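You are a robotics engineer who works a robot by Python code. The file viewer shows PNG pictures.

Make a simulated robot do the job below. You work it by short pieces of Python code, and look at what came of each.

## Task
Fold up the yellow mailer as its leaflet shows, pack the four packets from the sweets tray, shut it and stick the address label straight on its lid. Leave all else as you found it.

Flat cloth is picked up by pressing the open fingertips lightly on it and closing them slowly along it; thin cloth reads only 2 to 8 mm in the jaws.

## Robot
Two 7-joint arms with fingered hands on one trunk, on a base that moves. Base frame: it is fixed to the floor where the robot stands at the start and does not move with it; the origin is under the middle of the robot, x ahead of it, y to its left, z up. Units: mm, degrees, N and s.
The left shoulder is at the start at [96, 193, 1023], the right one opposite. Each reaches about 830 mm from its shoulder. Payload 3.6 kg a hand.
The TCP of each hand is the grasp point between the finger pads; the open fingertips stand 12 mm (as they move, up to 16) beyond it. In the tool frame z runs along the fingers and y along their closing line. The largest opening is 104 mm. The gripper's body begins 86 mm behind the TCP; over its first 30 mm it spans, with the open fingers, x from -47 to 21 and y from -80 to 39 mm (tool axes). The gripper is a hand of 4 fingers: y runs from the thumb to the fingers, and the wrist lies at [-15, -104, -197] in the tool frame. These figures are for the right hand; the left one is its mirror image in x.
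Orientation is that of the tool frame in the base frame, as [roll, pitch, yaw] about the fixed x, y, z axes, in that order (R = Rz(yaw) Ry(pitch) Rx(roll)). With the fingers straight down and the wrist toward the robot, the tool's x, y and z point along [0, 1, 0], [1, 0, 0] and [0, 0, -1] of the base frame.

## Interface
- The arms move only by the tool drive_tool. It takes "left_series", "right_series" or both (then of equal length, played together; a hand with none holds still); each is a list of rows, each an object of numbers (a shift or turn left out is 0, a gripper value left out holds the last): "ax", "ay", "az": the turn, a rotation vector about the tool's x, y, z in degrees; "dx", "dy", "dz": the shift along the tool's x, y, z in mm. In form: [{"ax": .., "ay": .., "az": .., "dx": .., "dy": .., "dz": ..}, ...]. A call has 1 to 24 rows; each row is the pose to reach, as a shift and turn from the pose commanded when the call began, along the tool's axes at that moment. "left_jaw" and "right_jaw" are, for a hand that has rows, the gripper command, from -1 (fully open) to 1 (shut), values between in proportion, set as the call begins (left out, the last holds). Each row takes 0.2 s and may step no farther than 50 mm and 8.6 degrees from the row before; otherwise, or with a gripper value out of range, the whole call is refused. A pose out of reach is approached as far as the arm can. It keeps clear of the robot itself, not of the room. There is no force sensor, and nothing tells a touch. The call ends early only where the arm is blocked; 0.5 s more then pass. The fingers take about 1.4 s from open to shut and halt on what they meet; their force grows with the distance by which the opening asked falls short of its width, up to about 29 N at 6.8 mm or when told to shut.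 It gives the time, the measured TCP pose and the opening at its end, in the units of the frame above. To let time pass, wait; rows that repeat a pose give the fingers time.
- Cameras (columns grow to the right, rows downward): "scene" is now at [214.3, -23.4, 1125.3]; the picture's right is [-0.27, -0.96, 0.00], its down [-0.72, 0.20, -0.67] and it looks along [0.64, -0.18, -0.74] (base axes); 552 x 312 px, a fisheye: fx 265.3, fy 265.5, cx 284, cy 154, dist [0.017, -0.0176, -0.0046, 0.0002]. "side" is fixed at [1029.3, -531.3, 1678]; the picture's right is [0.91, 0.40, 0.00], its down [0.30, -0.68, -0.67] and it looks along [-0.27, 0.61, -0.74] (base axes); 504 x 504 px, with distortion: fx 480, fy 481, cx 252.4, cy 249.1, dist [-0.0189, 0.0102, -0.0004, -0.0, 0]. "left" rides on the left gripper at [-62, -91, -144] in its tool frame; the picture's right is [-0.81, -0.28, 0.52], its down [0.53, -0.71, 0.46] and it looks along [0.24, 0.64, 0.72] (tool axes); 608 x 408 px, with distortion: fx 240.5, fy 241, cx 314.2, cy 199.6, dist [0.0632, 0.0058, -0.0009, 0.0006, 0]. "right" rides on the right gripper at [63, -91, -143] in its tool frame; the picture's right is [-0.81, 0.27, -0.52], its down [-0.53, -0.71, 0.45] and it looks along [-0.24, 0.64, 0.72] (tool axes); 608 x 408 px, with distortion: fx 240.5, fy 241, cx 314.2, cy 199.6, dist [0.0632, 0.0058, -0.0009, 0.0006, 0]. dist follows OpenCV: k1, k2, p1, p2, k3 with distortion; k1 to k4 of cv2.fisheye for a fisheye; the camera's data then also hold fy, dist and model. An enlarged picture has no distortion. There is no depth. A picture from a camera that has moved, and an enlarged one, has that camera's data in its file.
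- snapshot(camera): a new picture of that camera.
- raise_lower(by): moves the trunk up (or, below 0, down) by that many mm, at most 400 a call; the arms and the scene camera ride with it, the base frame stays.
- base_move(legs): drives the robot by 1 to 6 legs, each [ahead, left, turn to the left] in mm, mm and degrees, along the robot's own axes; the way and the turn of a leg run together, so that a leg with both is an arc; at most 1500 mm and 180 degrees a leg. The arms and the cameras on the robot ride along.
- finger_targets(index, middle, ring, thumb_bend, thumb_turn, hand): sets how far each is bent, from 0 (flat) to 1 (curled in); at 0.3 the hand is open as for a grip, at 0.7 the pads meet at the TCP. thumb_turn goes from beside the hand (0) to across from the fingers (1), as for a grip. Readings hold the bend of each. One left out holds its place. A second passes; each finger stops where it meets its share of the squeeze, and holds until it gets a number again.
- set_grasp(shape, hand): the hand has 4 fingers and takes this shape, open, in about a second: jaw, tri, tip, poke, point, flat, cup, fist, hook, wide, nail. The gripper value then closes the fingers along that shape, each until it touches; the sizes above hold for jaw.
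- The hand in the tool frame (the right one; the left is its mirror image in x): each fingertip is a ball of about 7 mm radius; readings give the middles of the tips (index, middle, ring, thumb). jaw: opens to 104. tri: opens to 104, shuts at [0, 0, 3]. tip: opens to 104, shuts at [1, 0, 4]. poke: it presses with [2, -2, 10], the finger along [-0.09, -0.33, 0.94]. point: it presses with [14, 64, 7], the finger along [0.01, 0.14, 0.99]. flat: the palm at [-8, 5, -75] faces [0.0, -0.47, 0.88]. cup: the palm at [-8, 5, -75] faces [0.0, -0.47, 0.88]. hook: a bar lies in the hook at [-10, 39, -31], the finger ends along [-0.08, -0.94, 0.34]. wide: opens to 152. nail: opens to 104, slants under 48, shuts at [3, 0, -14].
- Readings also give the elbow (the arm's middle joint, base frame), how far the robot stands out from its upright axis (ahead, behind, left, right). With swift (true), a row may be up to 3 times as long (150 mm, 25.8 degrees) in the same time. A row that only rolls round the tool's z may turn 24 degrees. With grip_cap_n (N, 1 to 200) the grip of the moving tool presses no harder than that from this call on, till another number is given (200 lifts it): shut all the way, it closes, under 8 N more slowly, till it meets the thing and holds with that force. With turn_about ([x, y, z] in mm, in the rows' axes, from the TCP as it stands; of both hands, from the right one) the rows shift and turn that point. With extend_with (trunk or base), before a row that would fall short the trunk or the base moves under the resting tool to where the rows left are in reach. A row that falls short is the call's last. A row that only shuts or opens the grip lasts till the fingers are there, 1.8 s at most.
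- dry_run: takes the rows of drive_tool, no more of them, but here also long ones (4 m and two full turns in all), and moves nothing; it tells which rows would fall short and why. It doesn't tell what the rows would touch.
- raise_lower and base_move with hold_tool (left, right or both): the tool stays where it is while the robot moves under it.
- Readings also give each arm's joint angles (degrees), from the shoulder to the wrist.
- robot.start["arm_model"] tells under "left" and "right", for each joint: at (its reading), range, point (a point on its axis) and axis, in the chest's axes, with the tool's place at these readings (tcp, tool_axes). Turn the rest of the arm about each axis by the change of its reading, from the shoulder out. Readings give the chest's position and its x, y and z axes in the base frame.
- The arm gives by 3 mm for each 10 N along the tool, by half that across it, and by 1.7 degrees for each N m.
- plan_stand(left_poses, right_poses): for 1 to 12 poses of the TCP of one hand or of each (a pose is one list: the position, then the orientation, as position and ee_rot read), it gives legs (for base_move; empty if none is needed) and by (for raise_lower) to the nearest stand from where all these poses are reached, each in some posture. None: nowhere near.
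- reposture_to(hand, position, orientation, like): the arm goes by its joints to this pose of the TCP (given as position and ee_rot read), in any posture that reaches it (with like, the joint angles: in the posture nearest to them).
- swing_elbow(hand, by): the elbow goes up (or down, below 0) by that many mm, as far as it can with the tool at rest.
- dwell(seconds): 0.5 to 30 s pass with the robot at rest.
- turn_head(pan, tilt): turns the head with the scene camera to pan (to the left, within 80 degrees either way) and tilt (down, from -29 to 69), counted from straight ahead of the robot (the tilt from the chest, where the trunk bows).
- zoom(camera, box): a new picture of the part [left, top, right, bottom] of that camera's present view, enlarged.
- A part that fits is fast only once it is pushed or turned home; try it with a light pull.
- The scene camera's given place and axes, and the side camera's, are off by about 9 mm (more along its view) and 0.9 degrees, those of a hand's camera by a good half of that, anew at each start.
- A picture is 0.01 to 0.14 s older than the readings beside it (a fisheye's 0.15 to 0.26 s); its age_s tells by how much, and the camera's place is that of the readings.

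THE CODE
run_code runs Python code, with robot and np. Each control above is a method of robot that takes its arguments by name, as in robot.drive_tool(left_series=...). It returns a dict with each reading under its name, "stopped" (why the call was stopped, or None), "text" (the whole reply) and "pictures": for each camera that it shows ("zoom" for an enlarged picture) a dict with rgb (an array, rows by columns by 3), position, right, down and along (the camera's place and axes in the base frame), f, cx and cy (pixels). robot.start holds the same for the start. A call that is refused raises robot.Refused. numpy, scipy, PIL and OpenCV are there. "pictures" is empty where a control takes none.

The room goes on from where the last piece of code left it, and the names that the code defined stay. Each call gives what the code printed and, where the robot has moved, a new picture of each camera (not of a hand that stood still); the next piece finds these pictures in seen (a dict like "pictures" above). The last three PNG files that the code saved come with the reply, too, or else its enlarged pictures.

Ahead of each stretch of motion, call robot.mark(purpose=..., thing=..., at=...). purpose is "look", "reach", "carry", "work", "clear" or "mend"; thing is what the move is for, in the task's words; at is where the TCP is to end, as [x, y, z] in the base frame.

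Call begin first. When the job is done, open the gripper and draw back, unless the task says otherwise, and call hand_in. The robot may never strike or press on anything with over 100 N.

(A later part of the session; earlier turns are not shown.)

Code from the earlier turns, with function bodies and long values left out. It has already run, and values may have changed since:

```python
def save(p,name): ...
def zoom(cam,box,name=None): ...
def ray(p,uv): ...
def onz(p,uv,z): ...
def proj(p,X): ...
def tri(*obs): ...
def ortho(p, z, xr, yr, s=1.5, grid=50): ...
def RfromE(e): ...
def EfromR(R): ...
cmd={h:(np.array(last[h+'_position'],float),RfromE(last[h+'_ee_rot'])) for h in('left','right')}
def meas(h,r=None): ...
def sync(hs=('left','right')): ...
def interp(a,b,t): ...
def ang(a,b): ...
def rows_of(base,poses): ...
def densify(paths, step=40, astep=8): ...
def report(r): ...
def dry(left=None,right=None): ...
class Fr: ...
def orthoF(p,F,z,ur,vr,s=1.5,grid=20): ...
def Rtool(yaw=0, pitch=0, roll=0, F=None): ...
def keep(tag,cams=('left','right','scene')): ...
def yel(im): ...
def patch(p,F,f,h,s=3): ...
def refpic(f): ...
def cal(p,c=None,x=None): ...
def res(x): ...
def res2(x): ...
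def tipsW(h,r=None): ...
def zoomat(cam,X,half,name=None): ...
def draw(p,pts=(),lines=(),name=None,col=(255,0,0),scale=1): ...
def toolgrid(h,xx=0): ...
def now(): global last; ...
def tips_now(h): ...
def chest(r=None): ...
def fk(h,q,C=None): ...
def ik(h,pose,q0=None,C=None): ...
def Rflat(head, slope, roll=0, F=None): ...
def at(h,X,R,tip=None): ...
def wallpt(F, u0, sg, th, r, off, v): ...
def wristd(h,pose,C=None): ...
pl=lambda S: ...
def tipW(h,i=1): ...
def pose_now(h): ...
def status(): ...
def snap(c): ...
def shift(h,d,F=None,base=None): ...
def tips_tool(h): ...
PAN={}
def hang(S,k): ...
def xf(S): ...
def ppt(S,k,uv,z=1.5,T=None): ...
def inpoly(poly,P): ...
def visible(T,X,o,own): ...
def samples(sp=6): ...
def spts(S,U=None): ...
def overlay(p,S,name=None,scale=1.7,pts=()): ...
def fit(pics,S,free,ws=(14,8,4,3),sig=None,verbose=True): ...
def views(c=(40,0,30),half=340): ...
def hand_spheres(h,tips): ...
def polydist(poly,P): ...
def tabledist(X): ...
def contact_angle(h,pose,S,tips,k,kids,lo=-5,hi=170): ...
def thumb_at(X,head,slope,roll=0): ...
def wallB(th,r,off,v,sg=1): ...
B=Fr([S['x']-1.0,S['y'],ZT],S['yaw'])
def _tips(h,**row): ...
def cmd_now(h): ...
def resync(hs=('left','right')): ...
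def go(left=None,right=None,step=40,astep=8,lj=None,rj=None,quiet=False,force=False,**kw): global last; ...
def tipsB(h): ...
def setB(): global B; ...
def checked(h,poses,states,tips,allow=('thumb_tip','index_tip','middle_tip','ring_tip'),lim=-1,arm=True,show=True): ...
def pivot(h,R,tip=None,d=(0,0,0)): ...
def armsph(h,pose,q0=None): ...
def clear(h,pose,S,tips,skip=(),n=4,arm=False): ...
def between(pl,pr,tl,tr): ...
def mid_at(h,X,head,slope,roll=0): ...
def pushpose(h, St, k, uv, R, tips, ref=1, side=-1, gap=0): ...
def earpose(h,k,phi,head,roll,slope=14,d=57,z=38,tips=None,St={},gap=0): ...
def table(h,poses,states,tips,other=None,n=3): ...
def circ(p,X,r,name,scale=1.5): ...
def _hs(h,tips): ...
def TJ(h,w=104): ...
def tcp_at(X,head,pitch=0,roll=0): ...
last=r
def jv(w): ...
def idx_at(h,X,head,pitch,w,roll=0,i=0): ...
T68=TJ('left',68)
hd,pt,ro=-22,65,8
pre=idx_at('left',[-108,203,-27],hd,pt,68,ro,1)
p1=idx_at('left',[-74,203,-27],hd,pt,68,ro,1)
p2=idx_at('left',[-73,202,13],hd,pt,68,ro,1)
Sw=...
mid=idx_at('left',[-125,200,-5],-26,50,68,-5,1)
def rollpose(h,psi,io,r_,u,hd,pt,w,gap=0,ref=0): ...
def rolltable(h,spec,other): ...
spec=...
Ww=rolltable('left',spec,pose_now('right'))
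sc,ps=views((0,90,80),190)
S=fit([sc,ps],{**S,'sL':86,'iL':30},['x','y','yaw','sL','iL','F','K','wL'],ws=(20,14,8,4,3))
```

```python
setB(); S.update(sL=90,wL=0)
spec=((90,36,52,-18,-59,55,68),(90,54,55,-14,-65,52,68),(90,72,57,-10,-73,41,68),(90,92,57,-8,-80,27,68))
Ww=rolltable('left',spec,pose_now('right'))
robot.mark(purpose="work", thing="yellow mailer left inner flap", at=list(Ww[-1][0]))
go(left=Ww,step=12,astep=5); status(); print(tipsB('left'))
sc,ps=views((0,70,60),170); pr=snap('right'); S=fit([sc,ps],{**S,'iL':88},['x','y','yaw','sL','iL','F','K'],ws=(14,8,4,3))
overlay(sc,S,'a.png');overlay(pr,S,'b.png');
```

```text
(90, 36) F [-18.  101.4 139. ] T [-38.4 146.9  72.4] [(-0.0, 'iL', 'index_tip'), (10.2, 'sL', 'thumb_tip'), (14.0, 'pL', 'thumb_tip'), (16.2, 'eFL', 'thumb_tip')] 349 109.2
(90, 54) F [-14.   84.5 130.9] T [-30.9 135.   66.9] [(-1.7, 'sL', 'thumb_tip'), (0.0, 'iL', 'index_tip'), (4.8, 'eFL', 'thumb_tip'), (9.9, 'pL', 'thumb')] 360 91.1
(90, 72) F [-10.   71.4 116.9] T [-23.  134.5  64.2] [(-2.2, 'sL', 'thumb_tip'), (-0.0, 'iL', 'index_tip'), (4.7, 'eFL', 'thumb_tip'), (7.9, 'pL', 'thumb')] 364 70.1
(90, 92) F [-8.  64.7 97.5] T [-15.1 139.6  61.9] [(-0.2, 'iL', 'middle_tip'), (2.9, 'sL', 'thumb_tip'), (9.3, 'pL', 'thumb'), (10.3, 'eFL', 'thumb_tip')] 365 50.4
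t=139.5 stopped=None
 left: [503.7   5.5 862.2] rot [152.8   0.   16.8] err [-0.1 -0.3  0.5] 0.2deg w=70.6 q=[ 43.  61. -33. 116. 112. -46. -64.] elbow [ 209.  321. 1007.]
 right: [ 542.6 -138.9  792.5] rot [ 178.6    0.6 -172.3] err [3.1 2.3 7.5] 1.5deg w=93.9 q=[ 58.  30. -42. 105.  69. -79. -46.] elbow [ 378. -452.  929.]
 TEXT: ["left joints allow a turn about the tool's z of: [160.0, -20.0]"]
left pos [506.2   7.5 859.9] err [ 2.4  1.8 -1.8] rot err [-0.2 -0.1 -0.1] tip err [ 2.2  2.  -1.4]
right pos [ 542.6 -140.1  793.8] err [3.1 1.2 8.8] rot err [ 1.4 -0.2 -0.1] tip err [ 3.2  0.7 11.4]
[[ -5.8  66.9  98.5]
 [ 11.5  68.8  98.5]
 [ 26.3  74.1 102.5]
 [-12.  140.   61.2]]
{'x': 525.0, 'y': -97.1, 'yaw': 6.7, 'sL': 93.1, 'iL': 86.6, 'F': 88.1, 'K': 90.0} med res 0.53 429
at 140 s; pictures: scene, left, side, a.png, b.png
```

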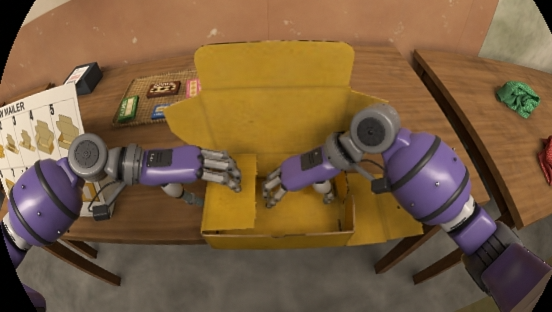

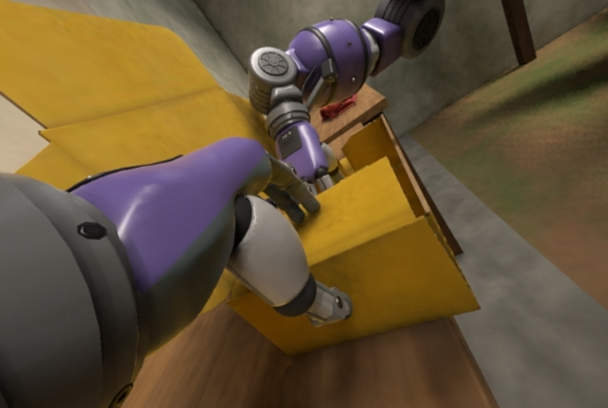

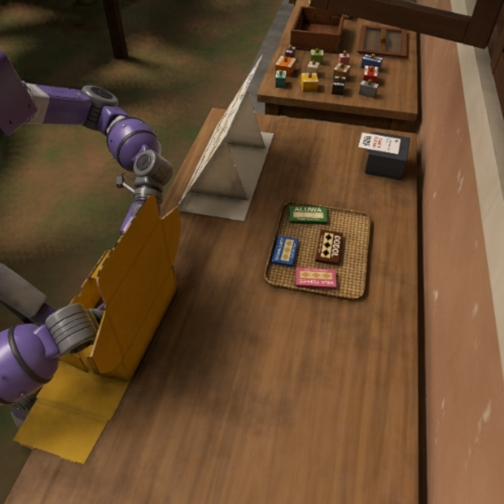

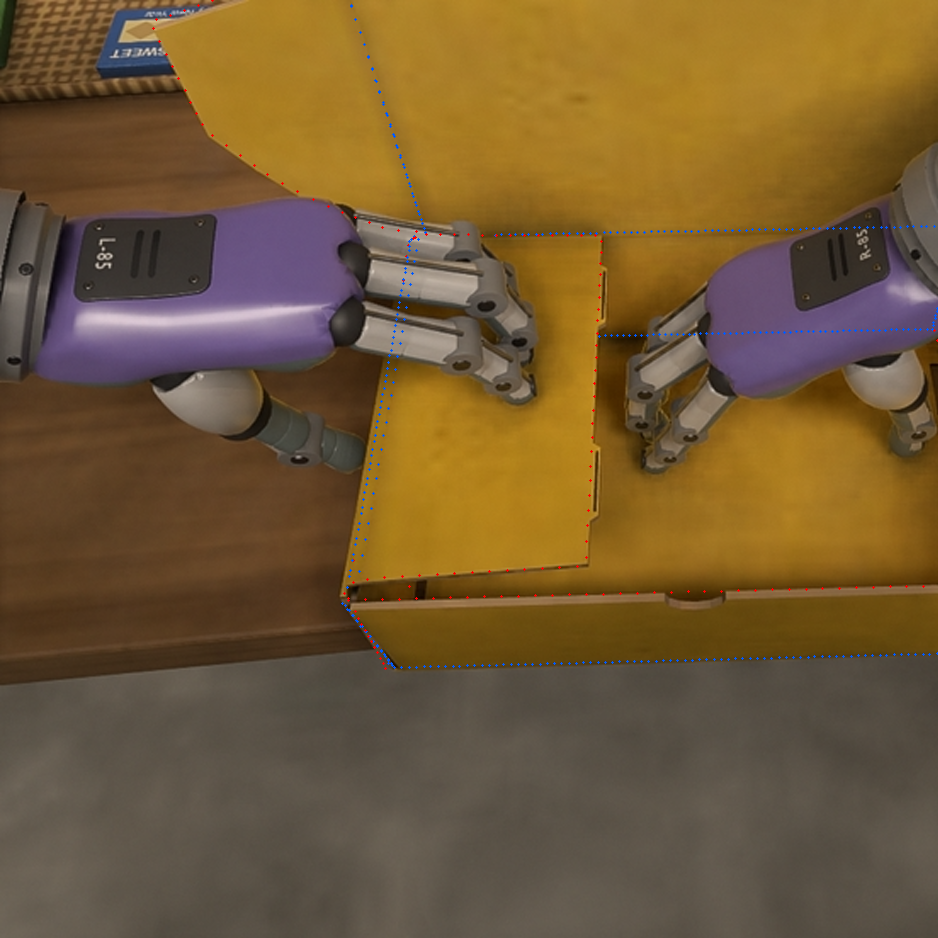

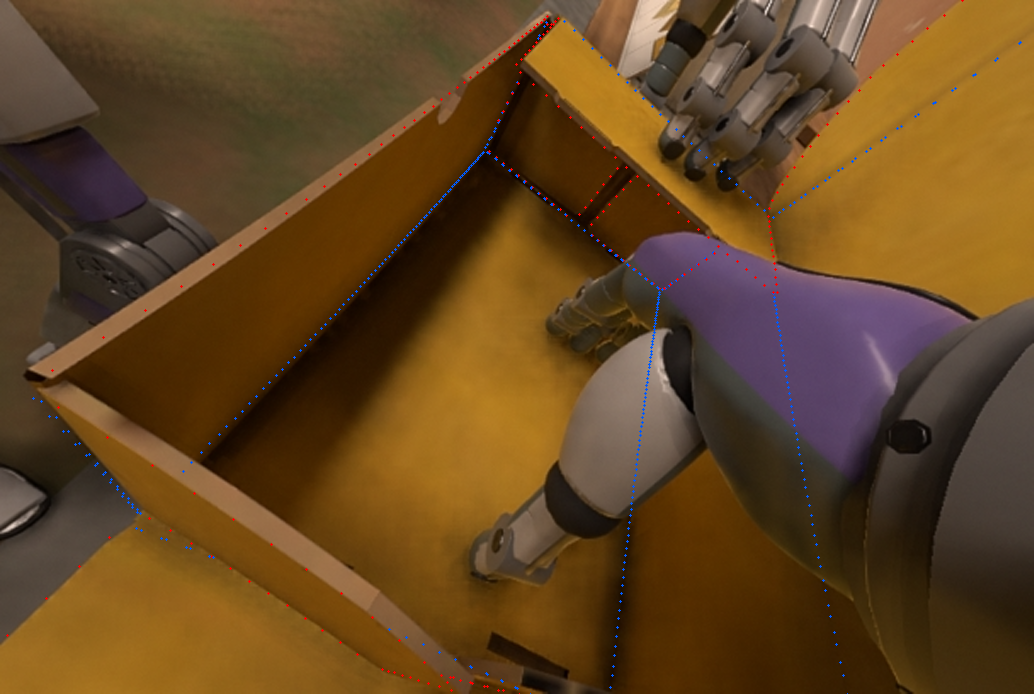

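```python
setB(); S.update(sL=90)
def pinchpose(h,io,pt,w,hd,u,tg=0.5):
    n='L' if h=='left' else 'R'; best=None; T=TJ(h,w+1.5)
    for r_ in np.arange(40,72,1.0):
        p_=rollpose(h,90,io,r_,u,hd,pt,w+1.5); t=B.l(T[3]@p_[1].T+p_[0]); g=abs(t[1])-126.7-10
        if best is None or abs(g-tg)<best[0]: best=(abs(g-tg),p_,r_,g,t)
    print((io,pt,w),'r',best[2],'gap',round(best[3],1),'thumb z',round(best[4][2]),'tcp',B.l(best[1][0]),clear(h,best[1],{**S,'s'+n:90,'i'+n:io},T,arm=True,n=4))
    return best[1]
A1=[pinchpose('left',106,18,60,-85,-8),pinchpose('left',122,9,60,-88,-8)]
A2=[pinchpose('left',132,5,46,-89,-8),pinchpose('left',143,1,46,-90,-8)]
A3=[pinchpose('left',156,0,32,-90,-8)]
A4=[pinchpose('left',178,0,12,-90,-8)]
print(between(A1[-1],pose_now('right'),TJ('left',60),TJ('right')))
go(left=A1,lj=jv(60),step=9,astep=5,quiet=True)
go(left=A2,lj=jv(46),step=9,astep=5); status(); print(tipsB('left'))
sc,ps=views((0,70,60),170); pr=snap('right'); S=fit([sc,pr],{**S,'iL':140},['sL','iL'],ws=(14,8,4,3))
overlay(sc,S,'a.png');save(zoomat('right',B.w([0,100,40]),110),'b.png')
```

```text
(106, 18, 60) r 57.0 gap 0.9 thumb z 62 tcp [ -5.3 102.2  78.2] [(0.2, 'iL', 'middle_tip'), (0.9, 'sL', 'thumb_tip'), (5.1, 'pL', 'thumb'), (8.7, 'eFL', 'thumb_tip')]
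(122, 9, 60) r 59.0 gap 5.0 thumb z 56 tcp [ -3.3 104.1  66.6] [(0.3, 'iL', 'middle_tip'), (5.0, 'sL', 'thumb_tip'), (7.4, 'pL', 'thumb'), (11.6, 'eKL', 'thumb_tip')]
(132, 5, 46) r 44.0 gap 7.5 thumb z 63 tcp [ -2.5 113.   70. ] [(-0.0, 'iL', 'middle_tip'), (7.5, 'sL', 'thumb_tip'), (8.5, 'pL', 'thumb'), (13.3, 'eKL', 'thumb_tip')]
(143, 1, 46) r 40.0 gap -25.1 thumb z 93 tcp [-2.  80.  97.7] [(0.1, 'iL', 'thumb_tip'), (0.2, 'pL', 'thumb_tip'), (6.7, 'sL', 'thumb_tip'), (14.4, 'eFL', 'thumb_tip')]
(156, 0, 32) r 40.0 gap -33.1 thumb z 74 tcp [-2.  78.8 78.7] [(0.1, 'iL', 'thumb_tip'), (4.9, 'pL', 'thumb'), (6.9, 'eFL', 'thumb_tip'), (11.3, 'sL', 'thumb')]
(178, 0, 12) r 40.0 gap -34.8 thumb z 49 tcp [-2.  87.2 52.6] [(-0.0, 'iL', 'thumb'), (-0.0, 'pL', 'thumb'), (1.8, 'eFL', 'thumb'), (6.2, 'sL', 'thumb')]
(33.2, 'middle', 'middle')
t=146.1 stopped=None
 left: [511.6 -16.5 874.4] rot [179.2  -0.2   6.7] err [-2.   1.4 -0.3] 0.3deg w=44.3 q=[ 70.  49. -48. 119.  85. -73. -35.] elbow [ 311.  290. 1010.]
 right: [ 541.  -141.6  792.8] rot [ 178.4    0.6 -172.1] err [ 1.5 -0.4  7.8] 1.7deg w=89.8 q=[ 58.  30. -41. 105.  70. -79. -46.] elbow [ 376. -452.  929.]
 TEXT: ["left joints allow a turn about the tool's z of: [170.0, -100.0]"]
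left pos [511.9 -15.1 873.2] err [-1.8  2.8 -1.4] rot err [ 0.2 -0.2 -0. ] tip err [-1.9  2.7 -1.7]
right pos [ 541.9 -142.   793.7] err [ 2.4 -0.7  8.7] rot err [ 1.6 -0.2  0.1] tip err [ 2.1 -1.3 11.7]
[[ -9.4  54.9  93.5]
 [  7.6  53.9  92.6]
 [ 23.4  52.   96.6]
 [ -3.6 112.6  92.7]]
{'sL': 95.5, 'iL': 144.9} med res 1.0 286
at 148 s; pictures: scene, left, side, a.png, b.png
```

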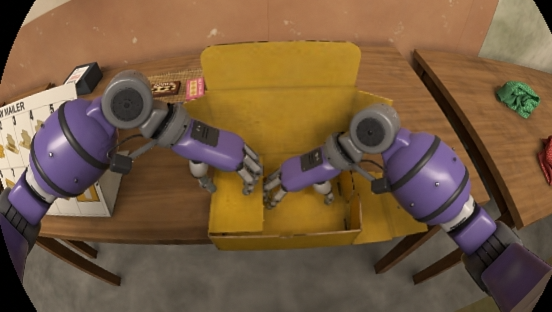

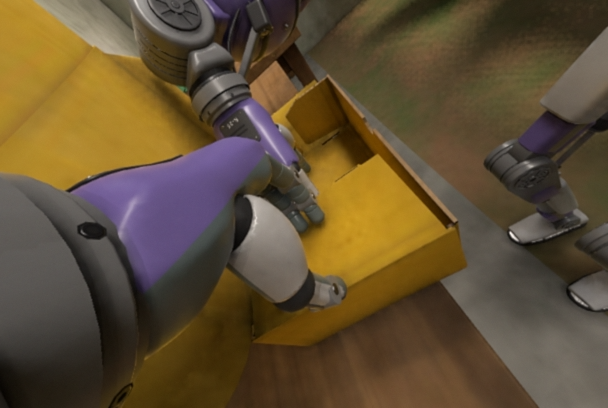

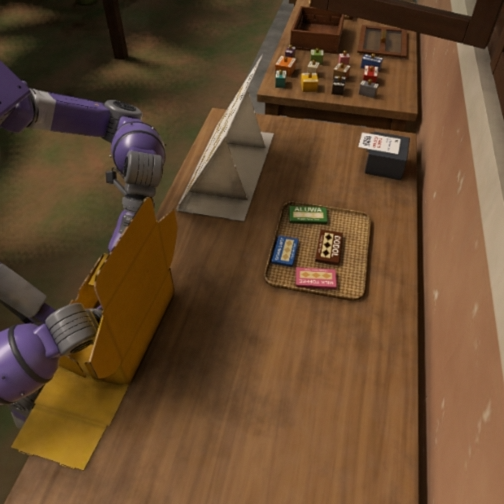

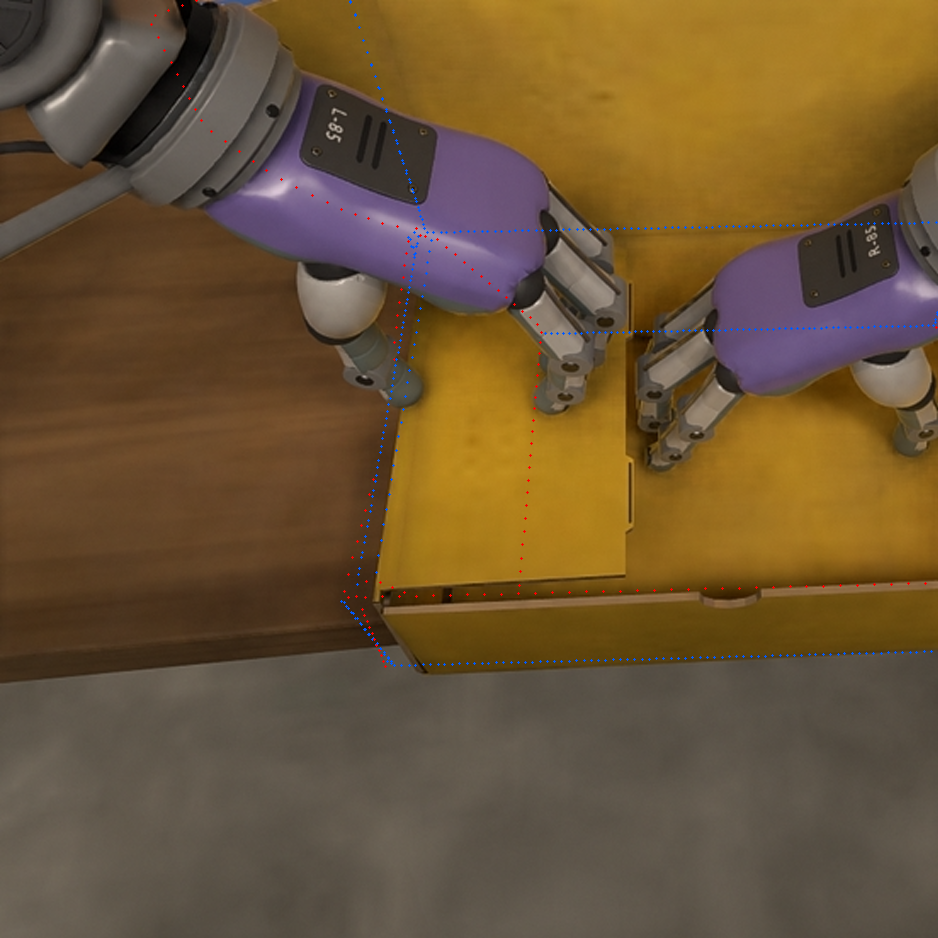

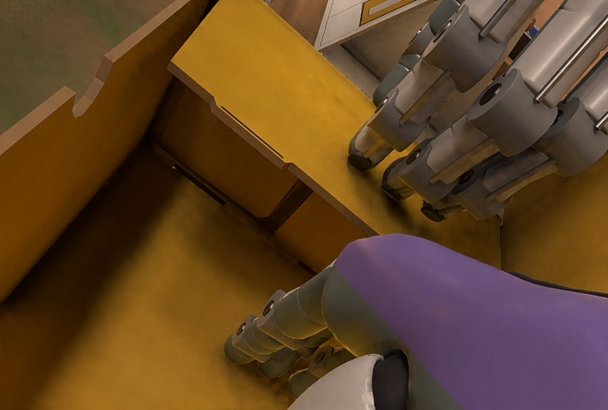

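```python
S.update(iL=90,sL=92); S['x']+=1.5; S['y']-=13
s2_,p2_=views((20,0,110),300)
S=fit([s2_,p2_,sc],S,['x','y','yaw','iL','F','K'],ws=(14,8,4,3)); setB()
overlay(sc,S,'a.png'); print(tipsB('left'),tipsB('right'))
def pinch(h,io,w,tz,hd=None,u=-8,tg=0.0,show=True):
    # thumb ball against the outer wall at height tz; pitch solved so that the middle fingertip lies on the flap at angle io
    n='L' if h=='left' else 'R'; s=1 if h=='left' else -1; hd=-90*s if hd is None else hd; T=TJ(h,w); St={**S,'s'+n:90,'i'+n:io}; Rk,tk=xf(St)['i'+n]; best=None
    for pt in np.arange(-12,60,0.5):
        p_=at(h,B.w([u,s*(126.7+1.5+8.5+tg),tz]),Rtool(hd,pt,0,B),T[3]); Y=(T[:3]@p_[1].T+p_[0]-tk)@Rk; d=(1.5-Y[:,2]).min()-1.5-8.5
        if best is None or abs(d)<best[0]: best=(abs(d),p_,pt,abs(Y[:,1]).mean()-217.2)
    if show: print((io,w,tz),'res %.1f pitch %.1f r %.0f'%(best[0],best[2],best[3]),'tcp',B.l(best[1][0]),clear(h,best[1],St,T,arm=True,n=4))
    return best[1]
for a in((92,70,62),(106,62,60),(120,58,56),(132,50,50),(143,42,44),(155,30,36),(168,16,30)): pinch('left',*a)
```

```text
{'x': 525.5, 'y': -108.6, 'yaw': 7.9, 'iL': 93.5, 'F': 88.2, 'K': 90.1} med res 0.54 1010
[[ -5.3  65.6  94.9]
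 [ 11.6  64.2  95. ]
 [ 27.6  63.   98.1]
 [  1.8 124.1  94. ]] [[  4.2  26.4  14.6]
 [ 21.4  26.2  13.6]
 [ 37.7  27.9  17.8]
 [ 11.  -89.5  13.3]]
(92, 70, 62) res 0.1 pitch 27.0 r 62 tcp [ -8.  100.2  85.2] [(-0.0, 'sL', 'thumb_tip'), (1.1, 'iL', 'middle_tip'), (6.8, 'pL', 'thumb'), (7.9, 'eFL', 'thumb_tip')]
(106, 62, 60) res 0.2 pitch 19.5 r 57 tcp [ -8.  101.4  77.1] [(-0.0, 'sL', 'thumb_tip'), (0.8, 'iL', 'middle_tip'), (5.6, 'pL', 'thumb'), (7.9, 'eFL', 'thumb_tip')]
(120, 58, 56) res 0.1 pitch 11.5 r 59 tcp [ -8.  101.3  67.7] [(-0.0, 'sL', 'thumb_tip'), (0.9, 'iL', 'middle_tip'), (4.4, 'pL', 'thumb'), (7.8, 'eFL', 'thumb_tip')]
(132, 50, 50) res 0.0 pitch 9.5 r 55 tcp [ -8.  104.9  59.9] [(-0.0, 'sL', 'thumb_tip'), (1.0, 'iL', 'middle_tip'), (5.3, 'pL', 'thumb'), (7.8, 'eFL', 'thumb_tip')]
(143, 42, 44) res 0.1 pitch 9.5 r 53 tcp [ -8.  108.8  53.2] [(-0.0, 'sL', 'thumb_tip'), (1.1, 'iL', 'middle_tip'), (7.8, 'eFL', 'thumb_tip'), (8.6, 'pL', 'thumb')]
(155, 30, 36) res 1.3 pitch 28.0 r 38 tcp [ -8.  118.4  50.6] [(-0.3, 'iL', 'index_tip'), (-0.0, 'sL', 'thumb_tip'), (7.8, 'eFL', 'thumb_tip'), (8.4, 'pL', 'index')]
(168, 16, 30) res 6.8 pitch 15.5 r 50 tcp [ -8.  122.3  38. ] [(-5.8, 'iL', 'index_tip'), (-0.0, 'sL', 'thumb_tip'), (3.9, 'eFL', 'index_tip'), (5.0, 'pL', 'index')]
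at 152 s; pictures: scene, side, a.png
```

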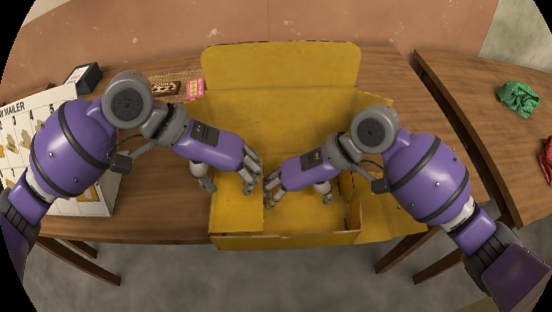

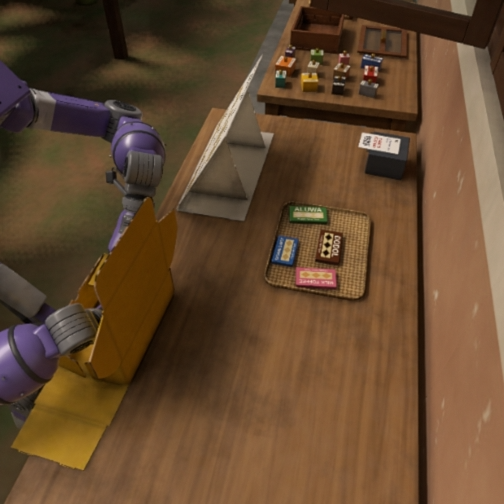

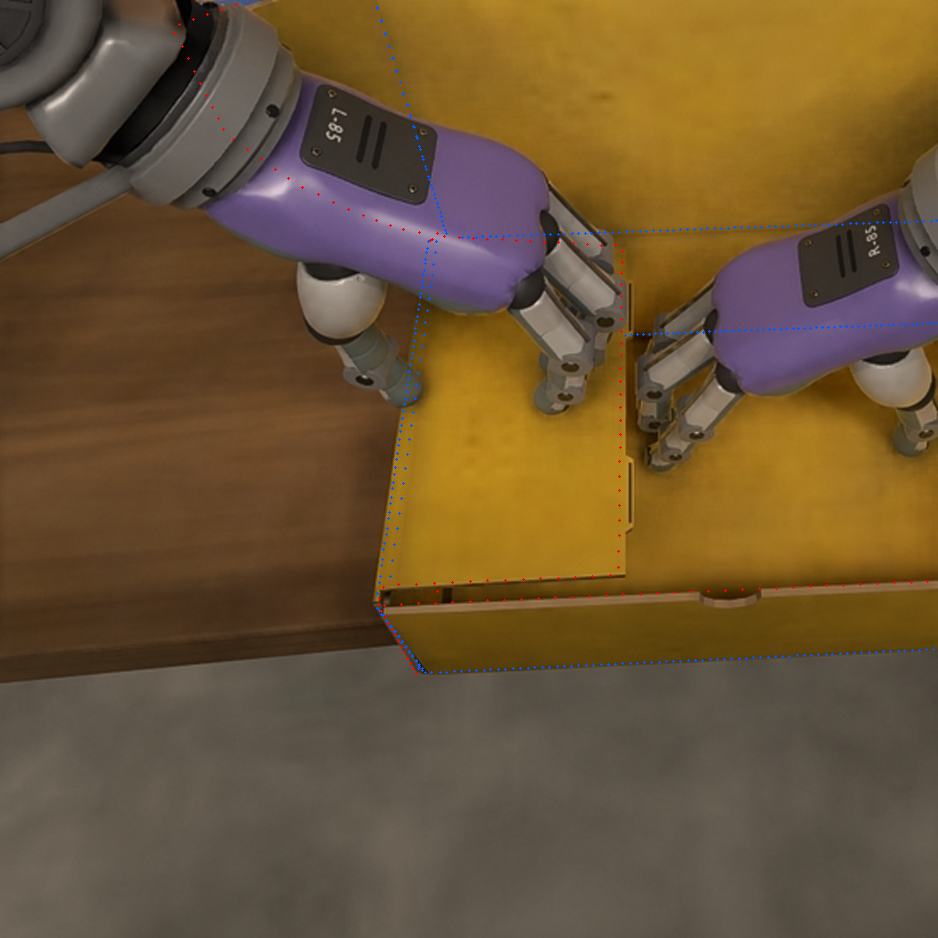

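```python
robot.mark(purpose="mend", thing="yellow mailer left inner flap", at=list(B.w([-8,100,85])))
l1=tcp_at([-3,106,101],-88,4); l2=pinch('left',96,70,64,hd=-87,tg=1.5,show=False)
r1=tcp_at([10,-36,21],90); r2=tcp_at([10,-45,20],90); r3=tcp_at([10,-45,9.5],90)
print(B.l(cmd['right'][0]),clear('right',r2,S,TJ('right'),n=3))
go(left=[l1,interp(l1,l2,0.4),l2],right=[r1,r2,r3],lj=jv(70),step=8,astep=5,quiet=True); print(tipsB('left'),tipsB('right'))
sc,ps=views((20,0,110),300); S=fit([sc,ps],S,['x','y','yaw','iL'],ws=(8,4,3)); setB()
A1=[pinch('left',106,61,60,tg=1.5),pinch('left',120,61,56,tg=1)]
A2=[pinch('left',130,48,53,tg=1.5),pinch('left',140,48,43,tg=1)]
assert all(abs(B.l(p[0])[1]-104)<6 for p in A1+A2) and all(B.l(a[0])[2]>B.l(b[0])[2] for a,b in zip(A1+A2,(A1+A2)[1:]))
robot.mark(purpose="work", thing="yellow mailer left inner flap", at=list(A2[-1][0]))
go(left=A1,lj=jv(60),step=9,astep=5,quiet=True)
go(left=A2,lj=jv(47),step=9,astep=5); status(); print(tipsB('left'))
sc,ps=views((0,70,60),170); pr=snap('right'); S=fit([sc,pr],{**S,'iL':140},['sL','iL'],ws=(14,8,4,3))
overlay(sc,S,'a.png');save(zoomat('right',B.w([0,100,40]),110),'b.png')
```

```text
[  9.5 -34.2   8. ] [(5.5, 'base', 'middle_tip'), (8.5, 'table', 'middle_tip'), (10.3, 'wR', 'wrist')]
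[[ -8.   60.1  93.1]
 [  9.2  60.8  93. ]
 [ 25.5  61.5  97. ]
 [ -6.1 139.6  62. ]] [[   5.    14.1   16. ]
 [  22.2   13.8   16. ]
 [  38.4   14.5   19. ]
 [  11.  -103.8   14.7]]
{'x': 525.7, 'y': -108.6, 'yaw': 7.8, 'iL': 91.6} med res 0.58 852
(106, 61, 60) res 0.1 pitch 20.5 r 54 tcp [ -8.  103.7  77.6] [(0.9, 'iL', 'middle_tip'), (1.5, 'sL', 'thumb_tip'), (7.5, 'pL', 'thumb'), (9.3, 'eFL', 'thumb_tip')]
(120, 61, 56) res 0.2 pitch 10.0 r 61 tcp [ -8.  100.5  67. ] [(0.8, 'iL', 'middle_tip'), (1.0, 'sL', 'thumb_tip'), (4.2, 'pL', 'thumb'), (8.8, 'eFL', 'thumb_tip')]
(130, 48, 53) res 0.0 pitch 12.5 r 49 tcp [ -8.  107.9  64.3] [(1.0, 'iL', 'middle_tip'), (1.5, 'sL', 'thumb_tip'), (8.1, 'pL', 'thumb'), (9.3, 'eFL', 'thumb_tip')]
(140, 48, 43) res 0.0 pitch 8.0 r 58 tcp [ -8.  106.6  51.9] [(1.0, 'iL', 'middle_tip'), (1.0, 'sL', 'thumb_tip'), (7.3, 'pL', 'thumb'), (8.8, 'eFL', 'thumb_tip')]
t=157.3 stopped=None
 left: [503.3  -3.  829.5] rot [172.1   0.1   7.8] err [0.1 1.1 0.6] 0.1deg w=40.0 q=[ 59.  54. -46. 116.  90. -62. -47.] elbow [ 268.  304. 1003.]
 right: [ 542.6 -152.5  792.7] rot [ 178.8    0.2 -172.1] err [ 1.1 -0.7  6.2] 1.2deg w=97.7 q=[ 57.  31. -41. 106.  71. -79. -47.] elbow [ 374. -460.  931.]
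 TEXT: ["left joints allow a turn about the tool's z of: [170.0, -120.0]"]
left pos [502.4  -2.4 829.3] err [-0.8  1.7  0.3] rot err [ 0.1 -0.1  0.1] tip err [-0.7  1.7  0.2]
right pos [ 542.7 -152.9  793. ] err [ 1.2 -1.1  6.5] rot err [1.2 0.1 0.2] tip err [ 0.8 -1.5  8.7]
[[-14.1  81.1  51.8]
 [  3.1  81.8  51.8]
 [ 18.7  84.7  54.9]
 [ -7.8 134.8  44.9]]
{'sL': 90.3, 'iL': 137.3} med res 1.0 510
at 159 s; pictures: scene, right, left, side, a.png, b.png
```

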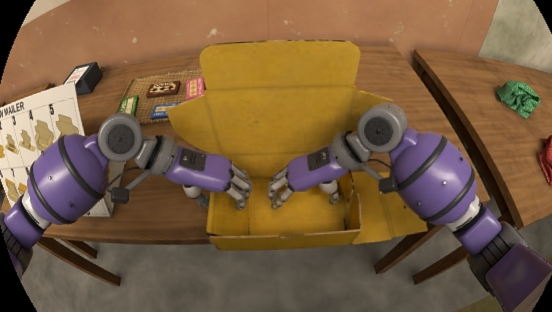

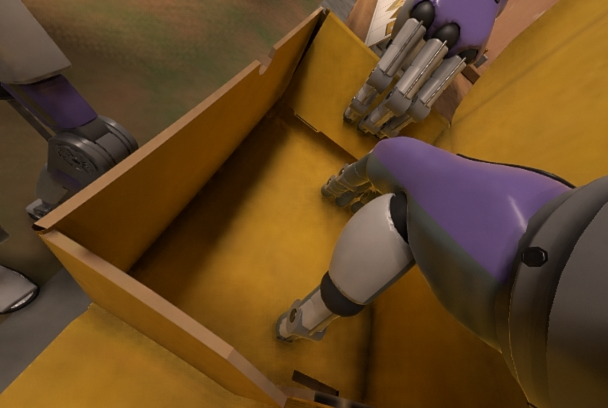

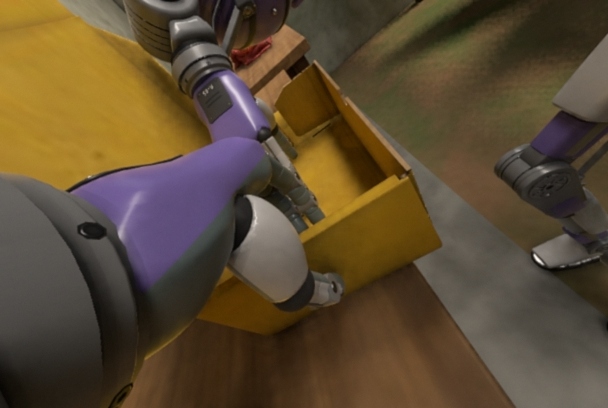

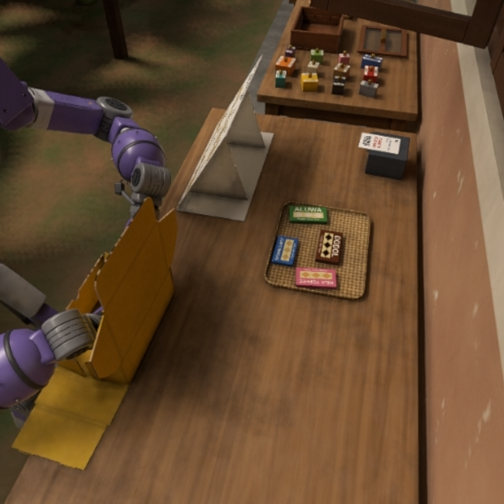

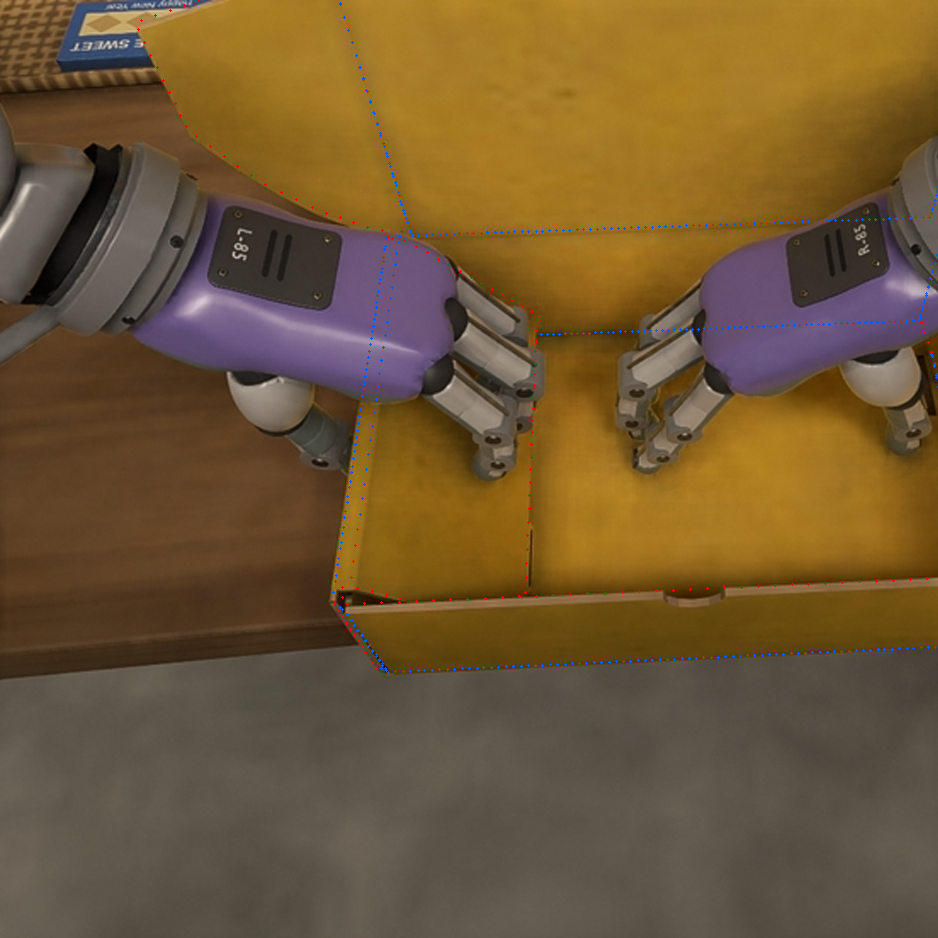

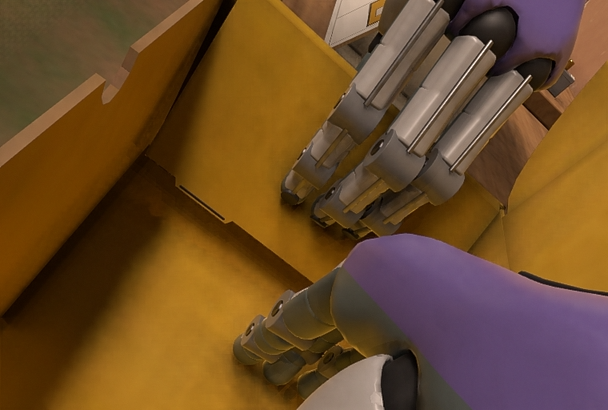

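```python
setB()
go(left=[tcp_at([-8,112,45],-90,6),tcp_at([-8,113,40],-90,4)],lj=jv(32),step=9,quiet=True)
go(left=[tcp_at([-8,119,35],-90,3),tcp_at([-8,120,31],-90,2)],lj=jv(18),step=9,quiet=True); print(last['left_gripper_width'],tipsB('left'))
save(zoomat('right',B.w([0,110,20]),110),'a.png')
pf=tcp_at([-8,123,30],-90,2)
go(left=[pf,pf,pf],lj=1,step=9,grip_cap_n=20); status(); print(tipsB('left'))
save(zoomat('right',B.w([0,110,20]),110),'b.png'); zoomat('scene',B.w([0,110,30]),110,'c.png');
```

```text
26.4 [[-14.1  97.1  33.8]
 [  3.1  97.7  34.9]
 [ 19.2  97.5  37.9]
 [ -9.1 132.7  34.2]]
t=164.9 stopped=None
 left: [501.3   6.6 813.9] rot [176.9  -0.3   7.4] err [ 0.3 -5.5  6.9] 1.2deg w=24.6 q=[ 60.  54. -48. 115.  86. -64. -46.] elbow [ 272.  300. 1000.]
 right: [ 541.3 -151.8  793.1] rot [ 178.8    0.4 -172.1] err [-0.2  0.   6.6] 1.3deg w=93.6 q=[ 58.  31. -41. 106.  70. -79. -47.] elbow [ 375. -463.  932.]
 TEXT: ["left joints allow a turn about the tool's z of: [170.0, -120.0]"]
left pos [502.1  10.  812.8] err [ 1.1 -2.1  5.8] rot err [-1.3 -0.6 -0.3] tip err [ 0.4 -1.7  8.3]
right pos [ 541.3 -152.   794.1] err [-0.2 -0.2  7.6] rot err [1.2 0.  0. ] tip err [-0.2 -0.6  9.9]
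[[-13.2  99.3  33.2]
 [  4.1  99.9  34.3]
 [ 20.2  99.7  37.4]
 [ -8.2 134.   34.4]]
at 166 s; pictures: scene, left, side, a.png, b.png, c.png
```

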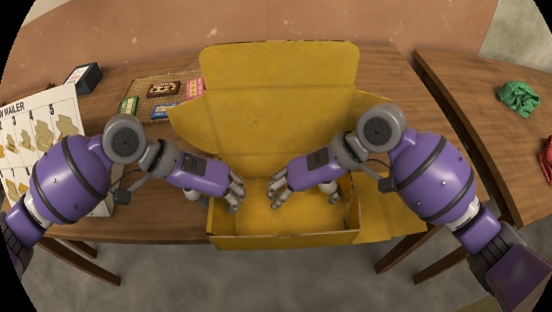

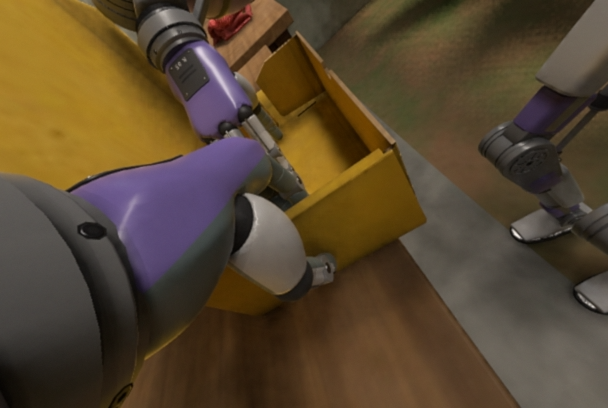

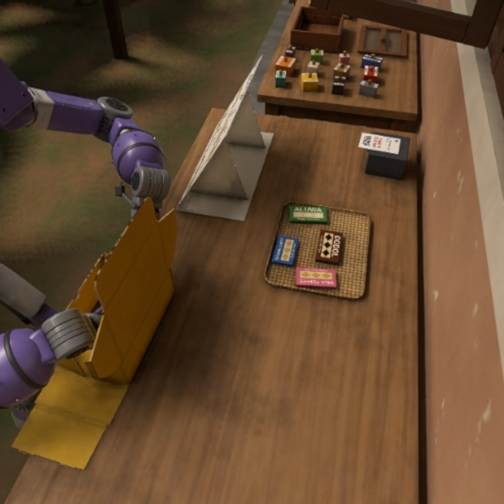

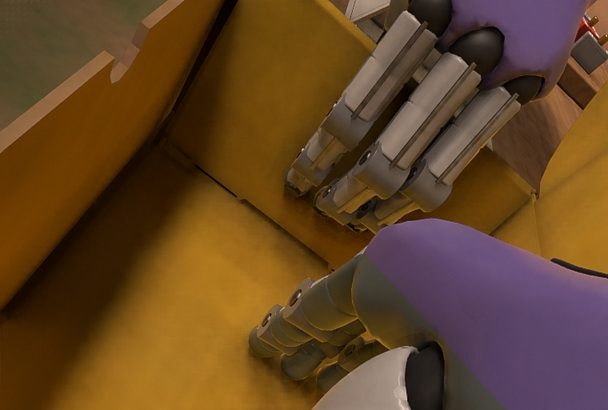

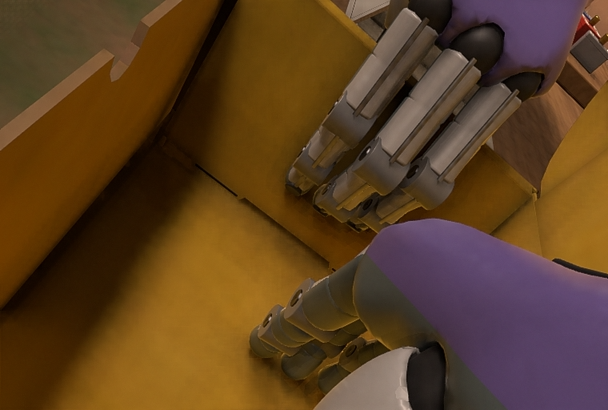

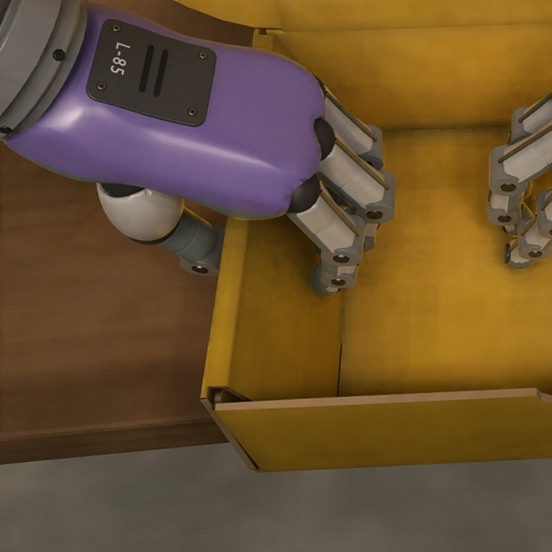

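```python
status()
print(S)
import inspect
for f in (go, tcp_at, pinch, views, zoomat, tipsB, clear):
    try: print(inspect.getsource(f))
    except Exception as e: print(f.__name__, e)
a=snap('left'); b=snap('right')
save(a['rgb'],'l.png'); save(b['rgb'],'r.png')
```

```text
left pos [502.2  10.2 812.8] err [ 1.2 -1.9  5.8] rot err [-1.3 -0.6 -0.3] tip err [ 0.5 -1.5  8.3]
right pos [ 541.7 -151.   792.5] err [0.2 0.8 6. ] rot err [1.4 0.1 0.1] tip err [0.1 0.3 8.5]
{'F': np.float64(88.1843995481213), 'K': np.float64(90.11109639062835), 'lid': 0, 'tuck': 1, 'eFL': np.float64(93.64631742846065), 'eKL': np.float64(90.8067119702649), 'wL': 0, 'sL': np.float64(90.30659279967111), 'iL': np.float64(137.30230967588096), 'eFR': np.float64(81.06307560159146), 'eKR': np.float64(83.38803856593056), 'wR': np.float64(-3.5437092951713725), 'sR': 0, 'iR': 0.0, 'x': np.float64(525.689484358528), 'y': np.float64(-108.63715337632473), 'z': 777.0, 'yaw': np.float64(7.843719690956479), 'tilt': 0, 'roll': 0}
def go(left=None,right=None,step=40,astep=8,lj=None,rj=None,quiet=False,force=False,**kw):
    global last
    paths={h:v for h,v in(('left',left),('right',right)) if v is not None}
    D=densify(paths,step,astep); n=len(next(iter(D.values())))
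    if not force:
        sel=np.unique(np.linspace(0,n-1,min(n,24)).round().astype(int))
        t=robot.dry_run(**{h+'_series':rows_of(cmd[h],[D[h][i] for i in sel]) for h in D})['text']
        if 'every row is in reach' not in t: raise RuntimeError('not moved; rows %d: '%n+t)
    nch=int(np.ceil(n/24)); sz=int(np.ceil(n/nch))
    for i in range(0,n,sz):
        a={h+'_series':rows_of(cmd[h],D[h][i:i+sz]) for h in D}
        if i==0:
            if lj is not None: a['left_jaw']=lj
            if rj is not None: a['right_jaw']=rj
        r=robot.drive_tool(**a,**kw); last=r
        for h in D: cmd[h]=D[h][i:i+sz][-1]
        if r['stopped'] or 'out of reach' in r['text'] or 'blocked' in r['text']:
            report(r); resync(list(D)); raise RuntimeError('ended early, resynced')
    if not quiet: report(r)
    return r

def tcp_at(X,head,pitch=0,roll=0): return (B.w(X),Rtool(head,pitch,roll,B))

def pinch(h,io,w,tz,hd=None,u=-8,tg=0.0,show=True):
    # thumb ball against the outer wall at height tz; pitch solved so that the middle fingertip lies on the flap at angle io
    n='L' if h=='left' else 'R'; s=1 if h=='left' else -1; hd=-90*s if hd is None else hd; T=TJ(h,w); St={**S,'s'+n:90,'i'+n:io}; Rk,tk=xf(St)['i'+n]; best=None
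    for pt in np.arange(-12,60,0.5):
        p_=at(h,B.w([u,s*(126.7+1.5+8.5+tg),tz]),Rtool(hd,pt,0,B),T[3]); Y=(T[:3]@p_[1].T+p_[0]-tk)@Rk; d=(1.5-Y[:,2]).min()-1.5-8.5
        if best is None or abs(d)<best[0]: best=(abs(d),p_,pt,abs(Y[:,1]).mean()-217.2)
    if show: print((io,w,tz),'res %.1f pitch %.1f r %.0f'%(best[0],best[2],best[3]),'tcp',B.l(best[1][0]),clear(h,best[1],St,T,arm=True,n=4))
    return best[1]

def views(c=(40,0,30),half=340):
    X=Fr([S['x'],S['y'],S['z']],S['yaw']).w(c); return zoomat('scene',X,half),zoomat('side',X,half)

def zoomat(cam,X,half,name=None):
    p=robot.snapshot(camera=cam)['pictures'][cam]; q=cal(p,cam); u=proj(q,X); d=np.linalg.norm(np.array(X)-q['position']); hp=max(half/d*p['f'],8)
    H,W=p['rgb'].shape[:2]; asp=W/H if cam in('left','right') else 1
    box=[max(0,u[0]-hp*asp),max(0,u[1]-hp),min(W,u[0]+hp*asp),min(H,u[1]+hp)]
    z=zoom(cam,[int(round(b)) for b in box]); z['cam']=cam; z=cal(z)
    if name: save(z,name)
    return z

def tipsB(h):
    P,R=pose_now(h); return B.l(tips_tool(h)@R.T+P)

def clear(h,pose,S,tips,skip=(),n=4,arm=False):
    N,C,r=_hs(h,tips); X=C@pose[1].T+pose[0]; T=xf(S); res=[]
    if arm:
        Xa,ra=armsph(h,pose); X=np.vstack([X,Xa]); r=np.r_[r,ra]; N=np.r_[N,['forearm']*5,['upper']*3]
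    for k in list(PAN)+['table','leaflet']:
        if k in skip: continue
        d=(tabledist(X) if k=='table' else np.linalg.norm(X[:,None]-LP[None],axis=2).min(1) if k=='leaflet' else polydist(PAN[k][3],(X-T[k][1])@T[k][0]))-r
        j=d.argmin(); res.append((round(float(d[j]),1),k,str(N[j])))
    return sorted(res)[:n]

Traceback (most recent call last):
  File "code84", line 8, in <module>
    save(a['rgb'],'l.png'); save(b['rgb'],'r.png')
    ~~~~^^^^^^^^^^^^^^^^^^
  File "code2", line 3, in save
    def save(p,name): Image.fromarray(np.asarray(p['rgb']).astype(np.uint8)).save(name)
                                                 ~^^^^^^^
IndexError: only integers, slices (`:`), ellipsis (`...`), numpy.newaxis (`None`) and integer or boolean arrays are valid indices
at 168 s; pictures: none, as the robot has not moved
```

```python
print({k:(v[0],v[1],v[2]) for k,v in PAN.items()})
save(a,'l.png'); save(b,'r.png')
z=zoomat('side',B.w([0,100,40]),180,'s.png')
```

```text
{'base': (None, None, None), 'F': ('base', (-81.3, 0), (0, 1)), 'K': ('base', (81.3, 0), (0, -1)), 'lid': ('K', (164.8, 0), (0, -1)), 'tuck': ('lid', (324.6, 0), (0, -1)), 'eFL': ('F', (0, 123.6), (1, 0)), 'eKL': ('K', (0, 123.6), (1, 0)), 'wL': ('lid', (0, 115.5), (1, 0)), 'sL': ('base', (0, 126.7), (1, 0)), 'pL': ('sL', (0, 210.6), (1, 0)), 'iL': ('pL', (0, 217.2), (1, 0)), 'eFR': ('F', (0, -123.6), (-1, 0)), 'eKR': ('K', (0, -123.6), (-1, 0)), 'wR': ('lid', (0, -115.5), (-1, 0)), 'sR': ('base', (0, -126.7), (-1, 0)), 'pR': ('sR', (0, -210.6), (-1, 0)), 'iR': ('pR', (0, -217.2), (-1, 0))}
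at 170 s; pictures: l.png, r.png, s.png
```

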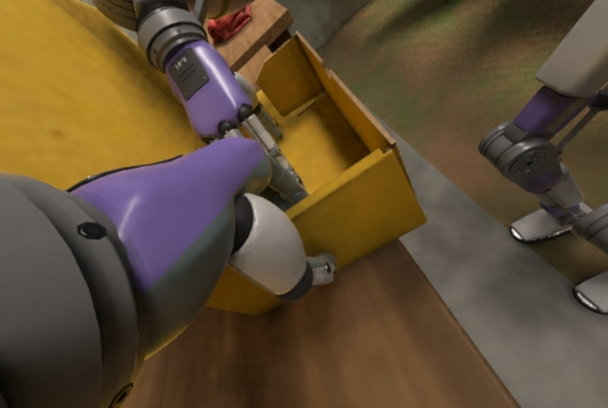

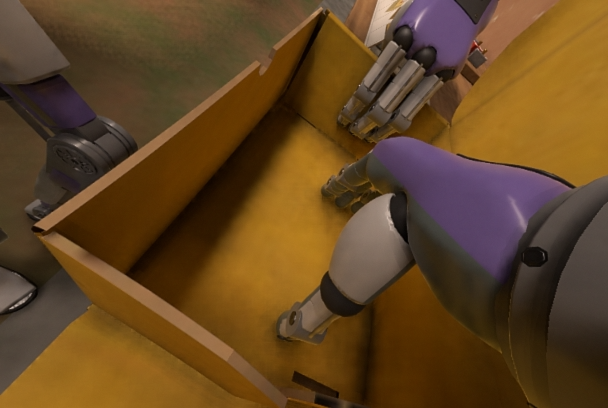

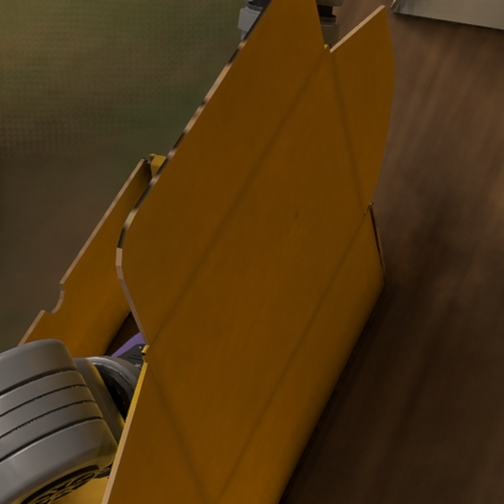

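```python
z=zoom('right',[260,60,420,180],'r.png'); z['cam']='right'; z=cal(z)
Sx={**S,'sL':90,'iL':180}
overlay(z,Sx,'ro.png',scale=1.5)
z2=zoomat('scene',B.w([0,100,30]),130,'s.png')
print(last['text'])
```

```text
time: 164.9
left_position: [501.3, 6.6, 813.9]
left_ee_rot: [176.9, -0.3, 7.4]
left_gripper_width: 24.6
left_shape: jaw
left_bend: [0.6, 0.6, 0.6, 0.62, 1.0]
left_fingertips: [[-4.9, 20.9, 4.5], [11.3, 21.2, 3.3], [25.9, 19.4, 0.3], [0.0, -12.4, 0.9]]
left_joint angles: [60.3, 53.8, -48.2, 115.1, 85.9, -63.6, -45.8]
left_elbow: [271.6, 300.4, 1000.4]
right_position: [541.3, -151.8, 793.1]
right_ee_rot: [178.8, 0.4, -172.1]
right_gripper_width: 93.6
right_shape: jaw
right_bend: [0.3, 0.3, 0.3, 0.38, 0.97]
right_fingertips: [[5.9, 58.0, 2.8], [-11.7, 59.7, 4.0], [-27.5, 60.1, -0.3], [1.2, -54.5, 1.0]]
right_joint angles: [57.5, 30.9, -40.8, 105.7, 70.5, -79.2, -46.6]
right_elbow: [374.6, -463.2, 932.1]
left joints allow a turn about the tool's z of: [170.0, -120.0]
trunk travel left (down, up): [-396.0, 141.0]
robot x, y, heading: [124.4, -145.1, 5.6]
stands out: [490.0, 260.0, 508.0, 413.0]
chest position: [172.1, -143.2, 1171.9]
chest axes: [[0.8746, 0.0826, -0.4777], [-0.0935, 0.9956, 0.001], [0.4757, 0.0438, 0.8785]]
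head pan, tilt: [0.1, 52.0]
at 173 s; pictures: r.png, ro.png, s.png
```

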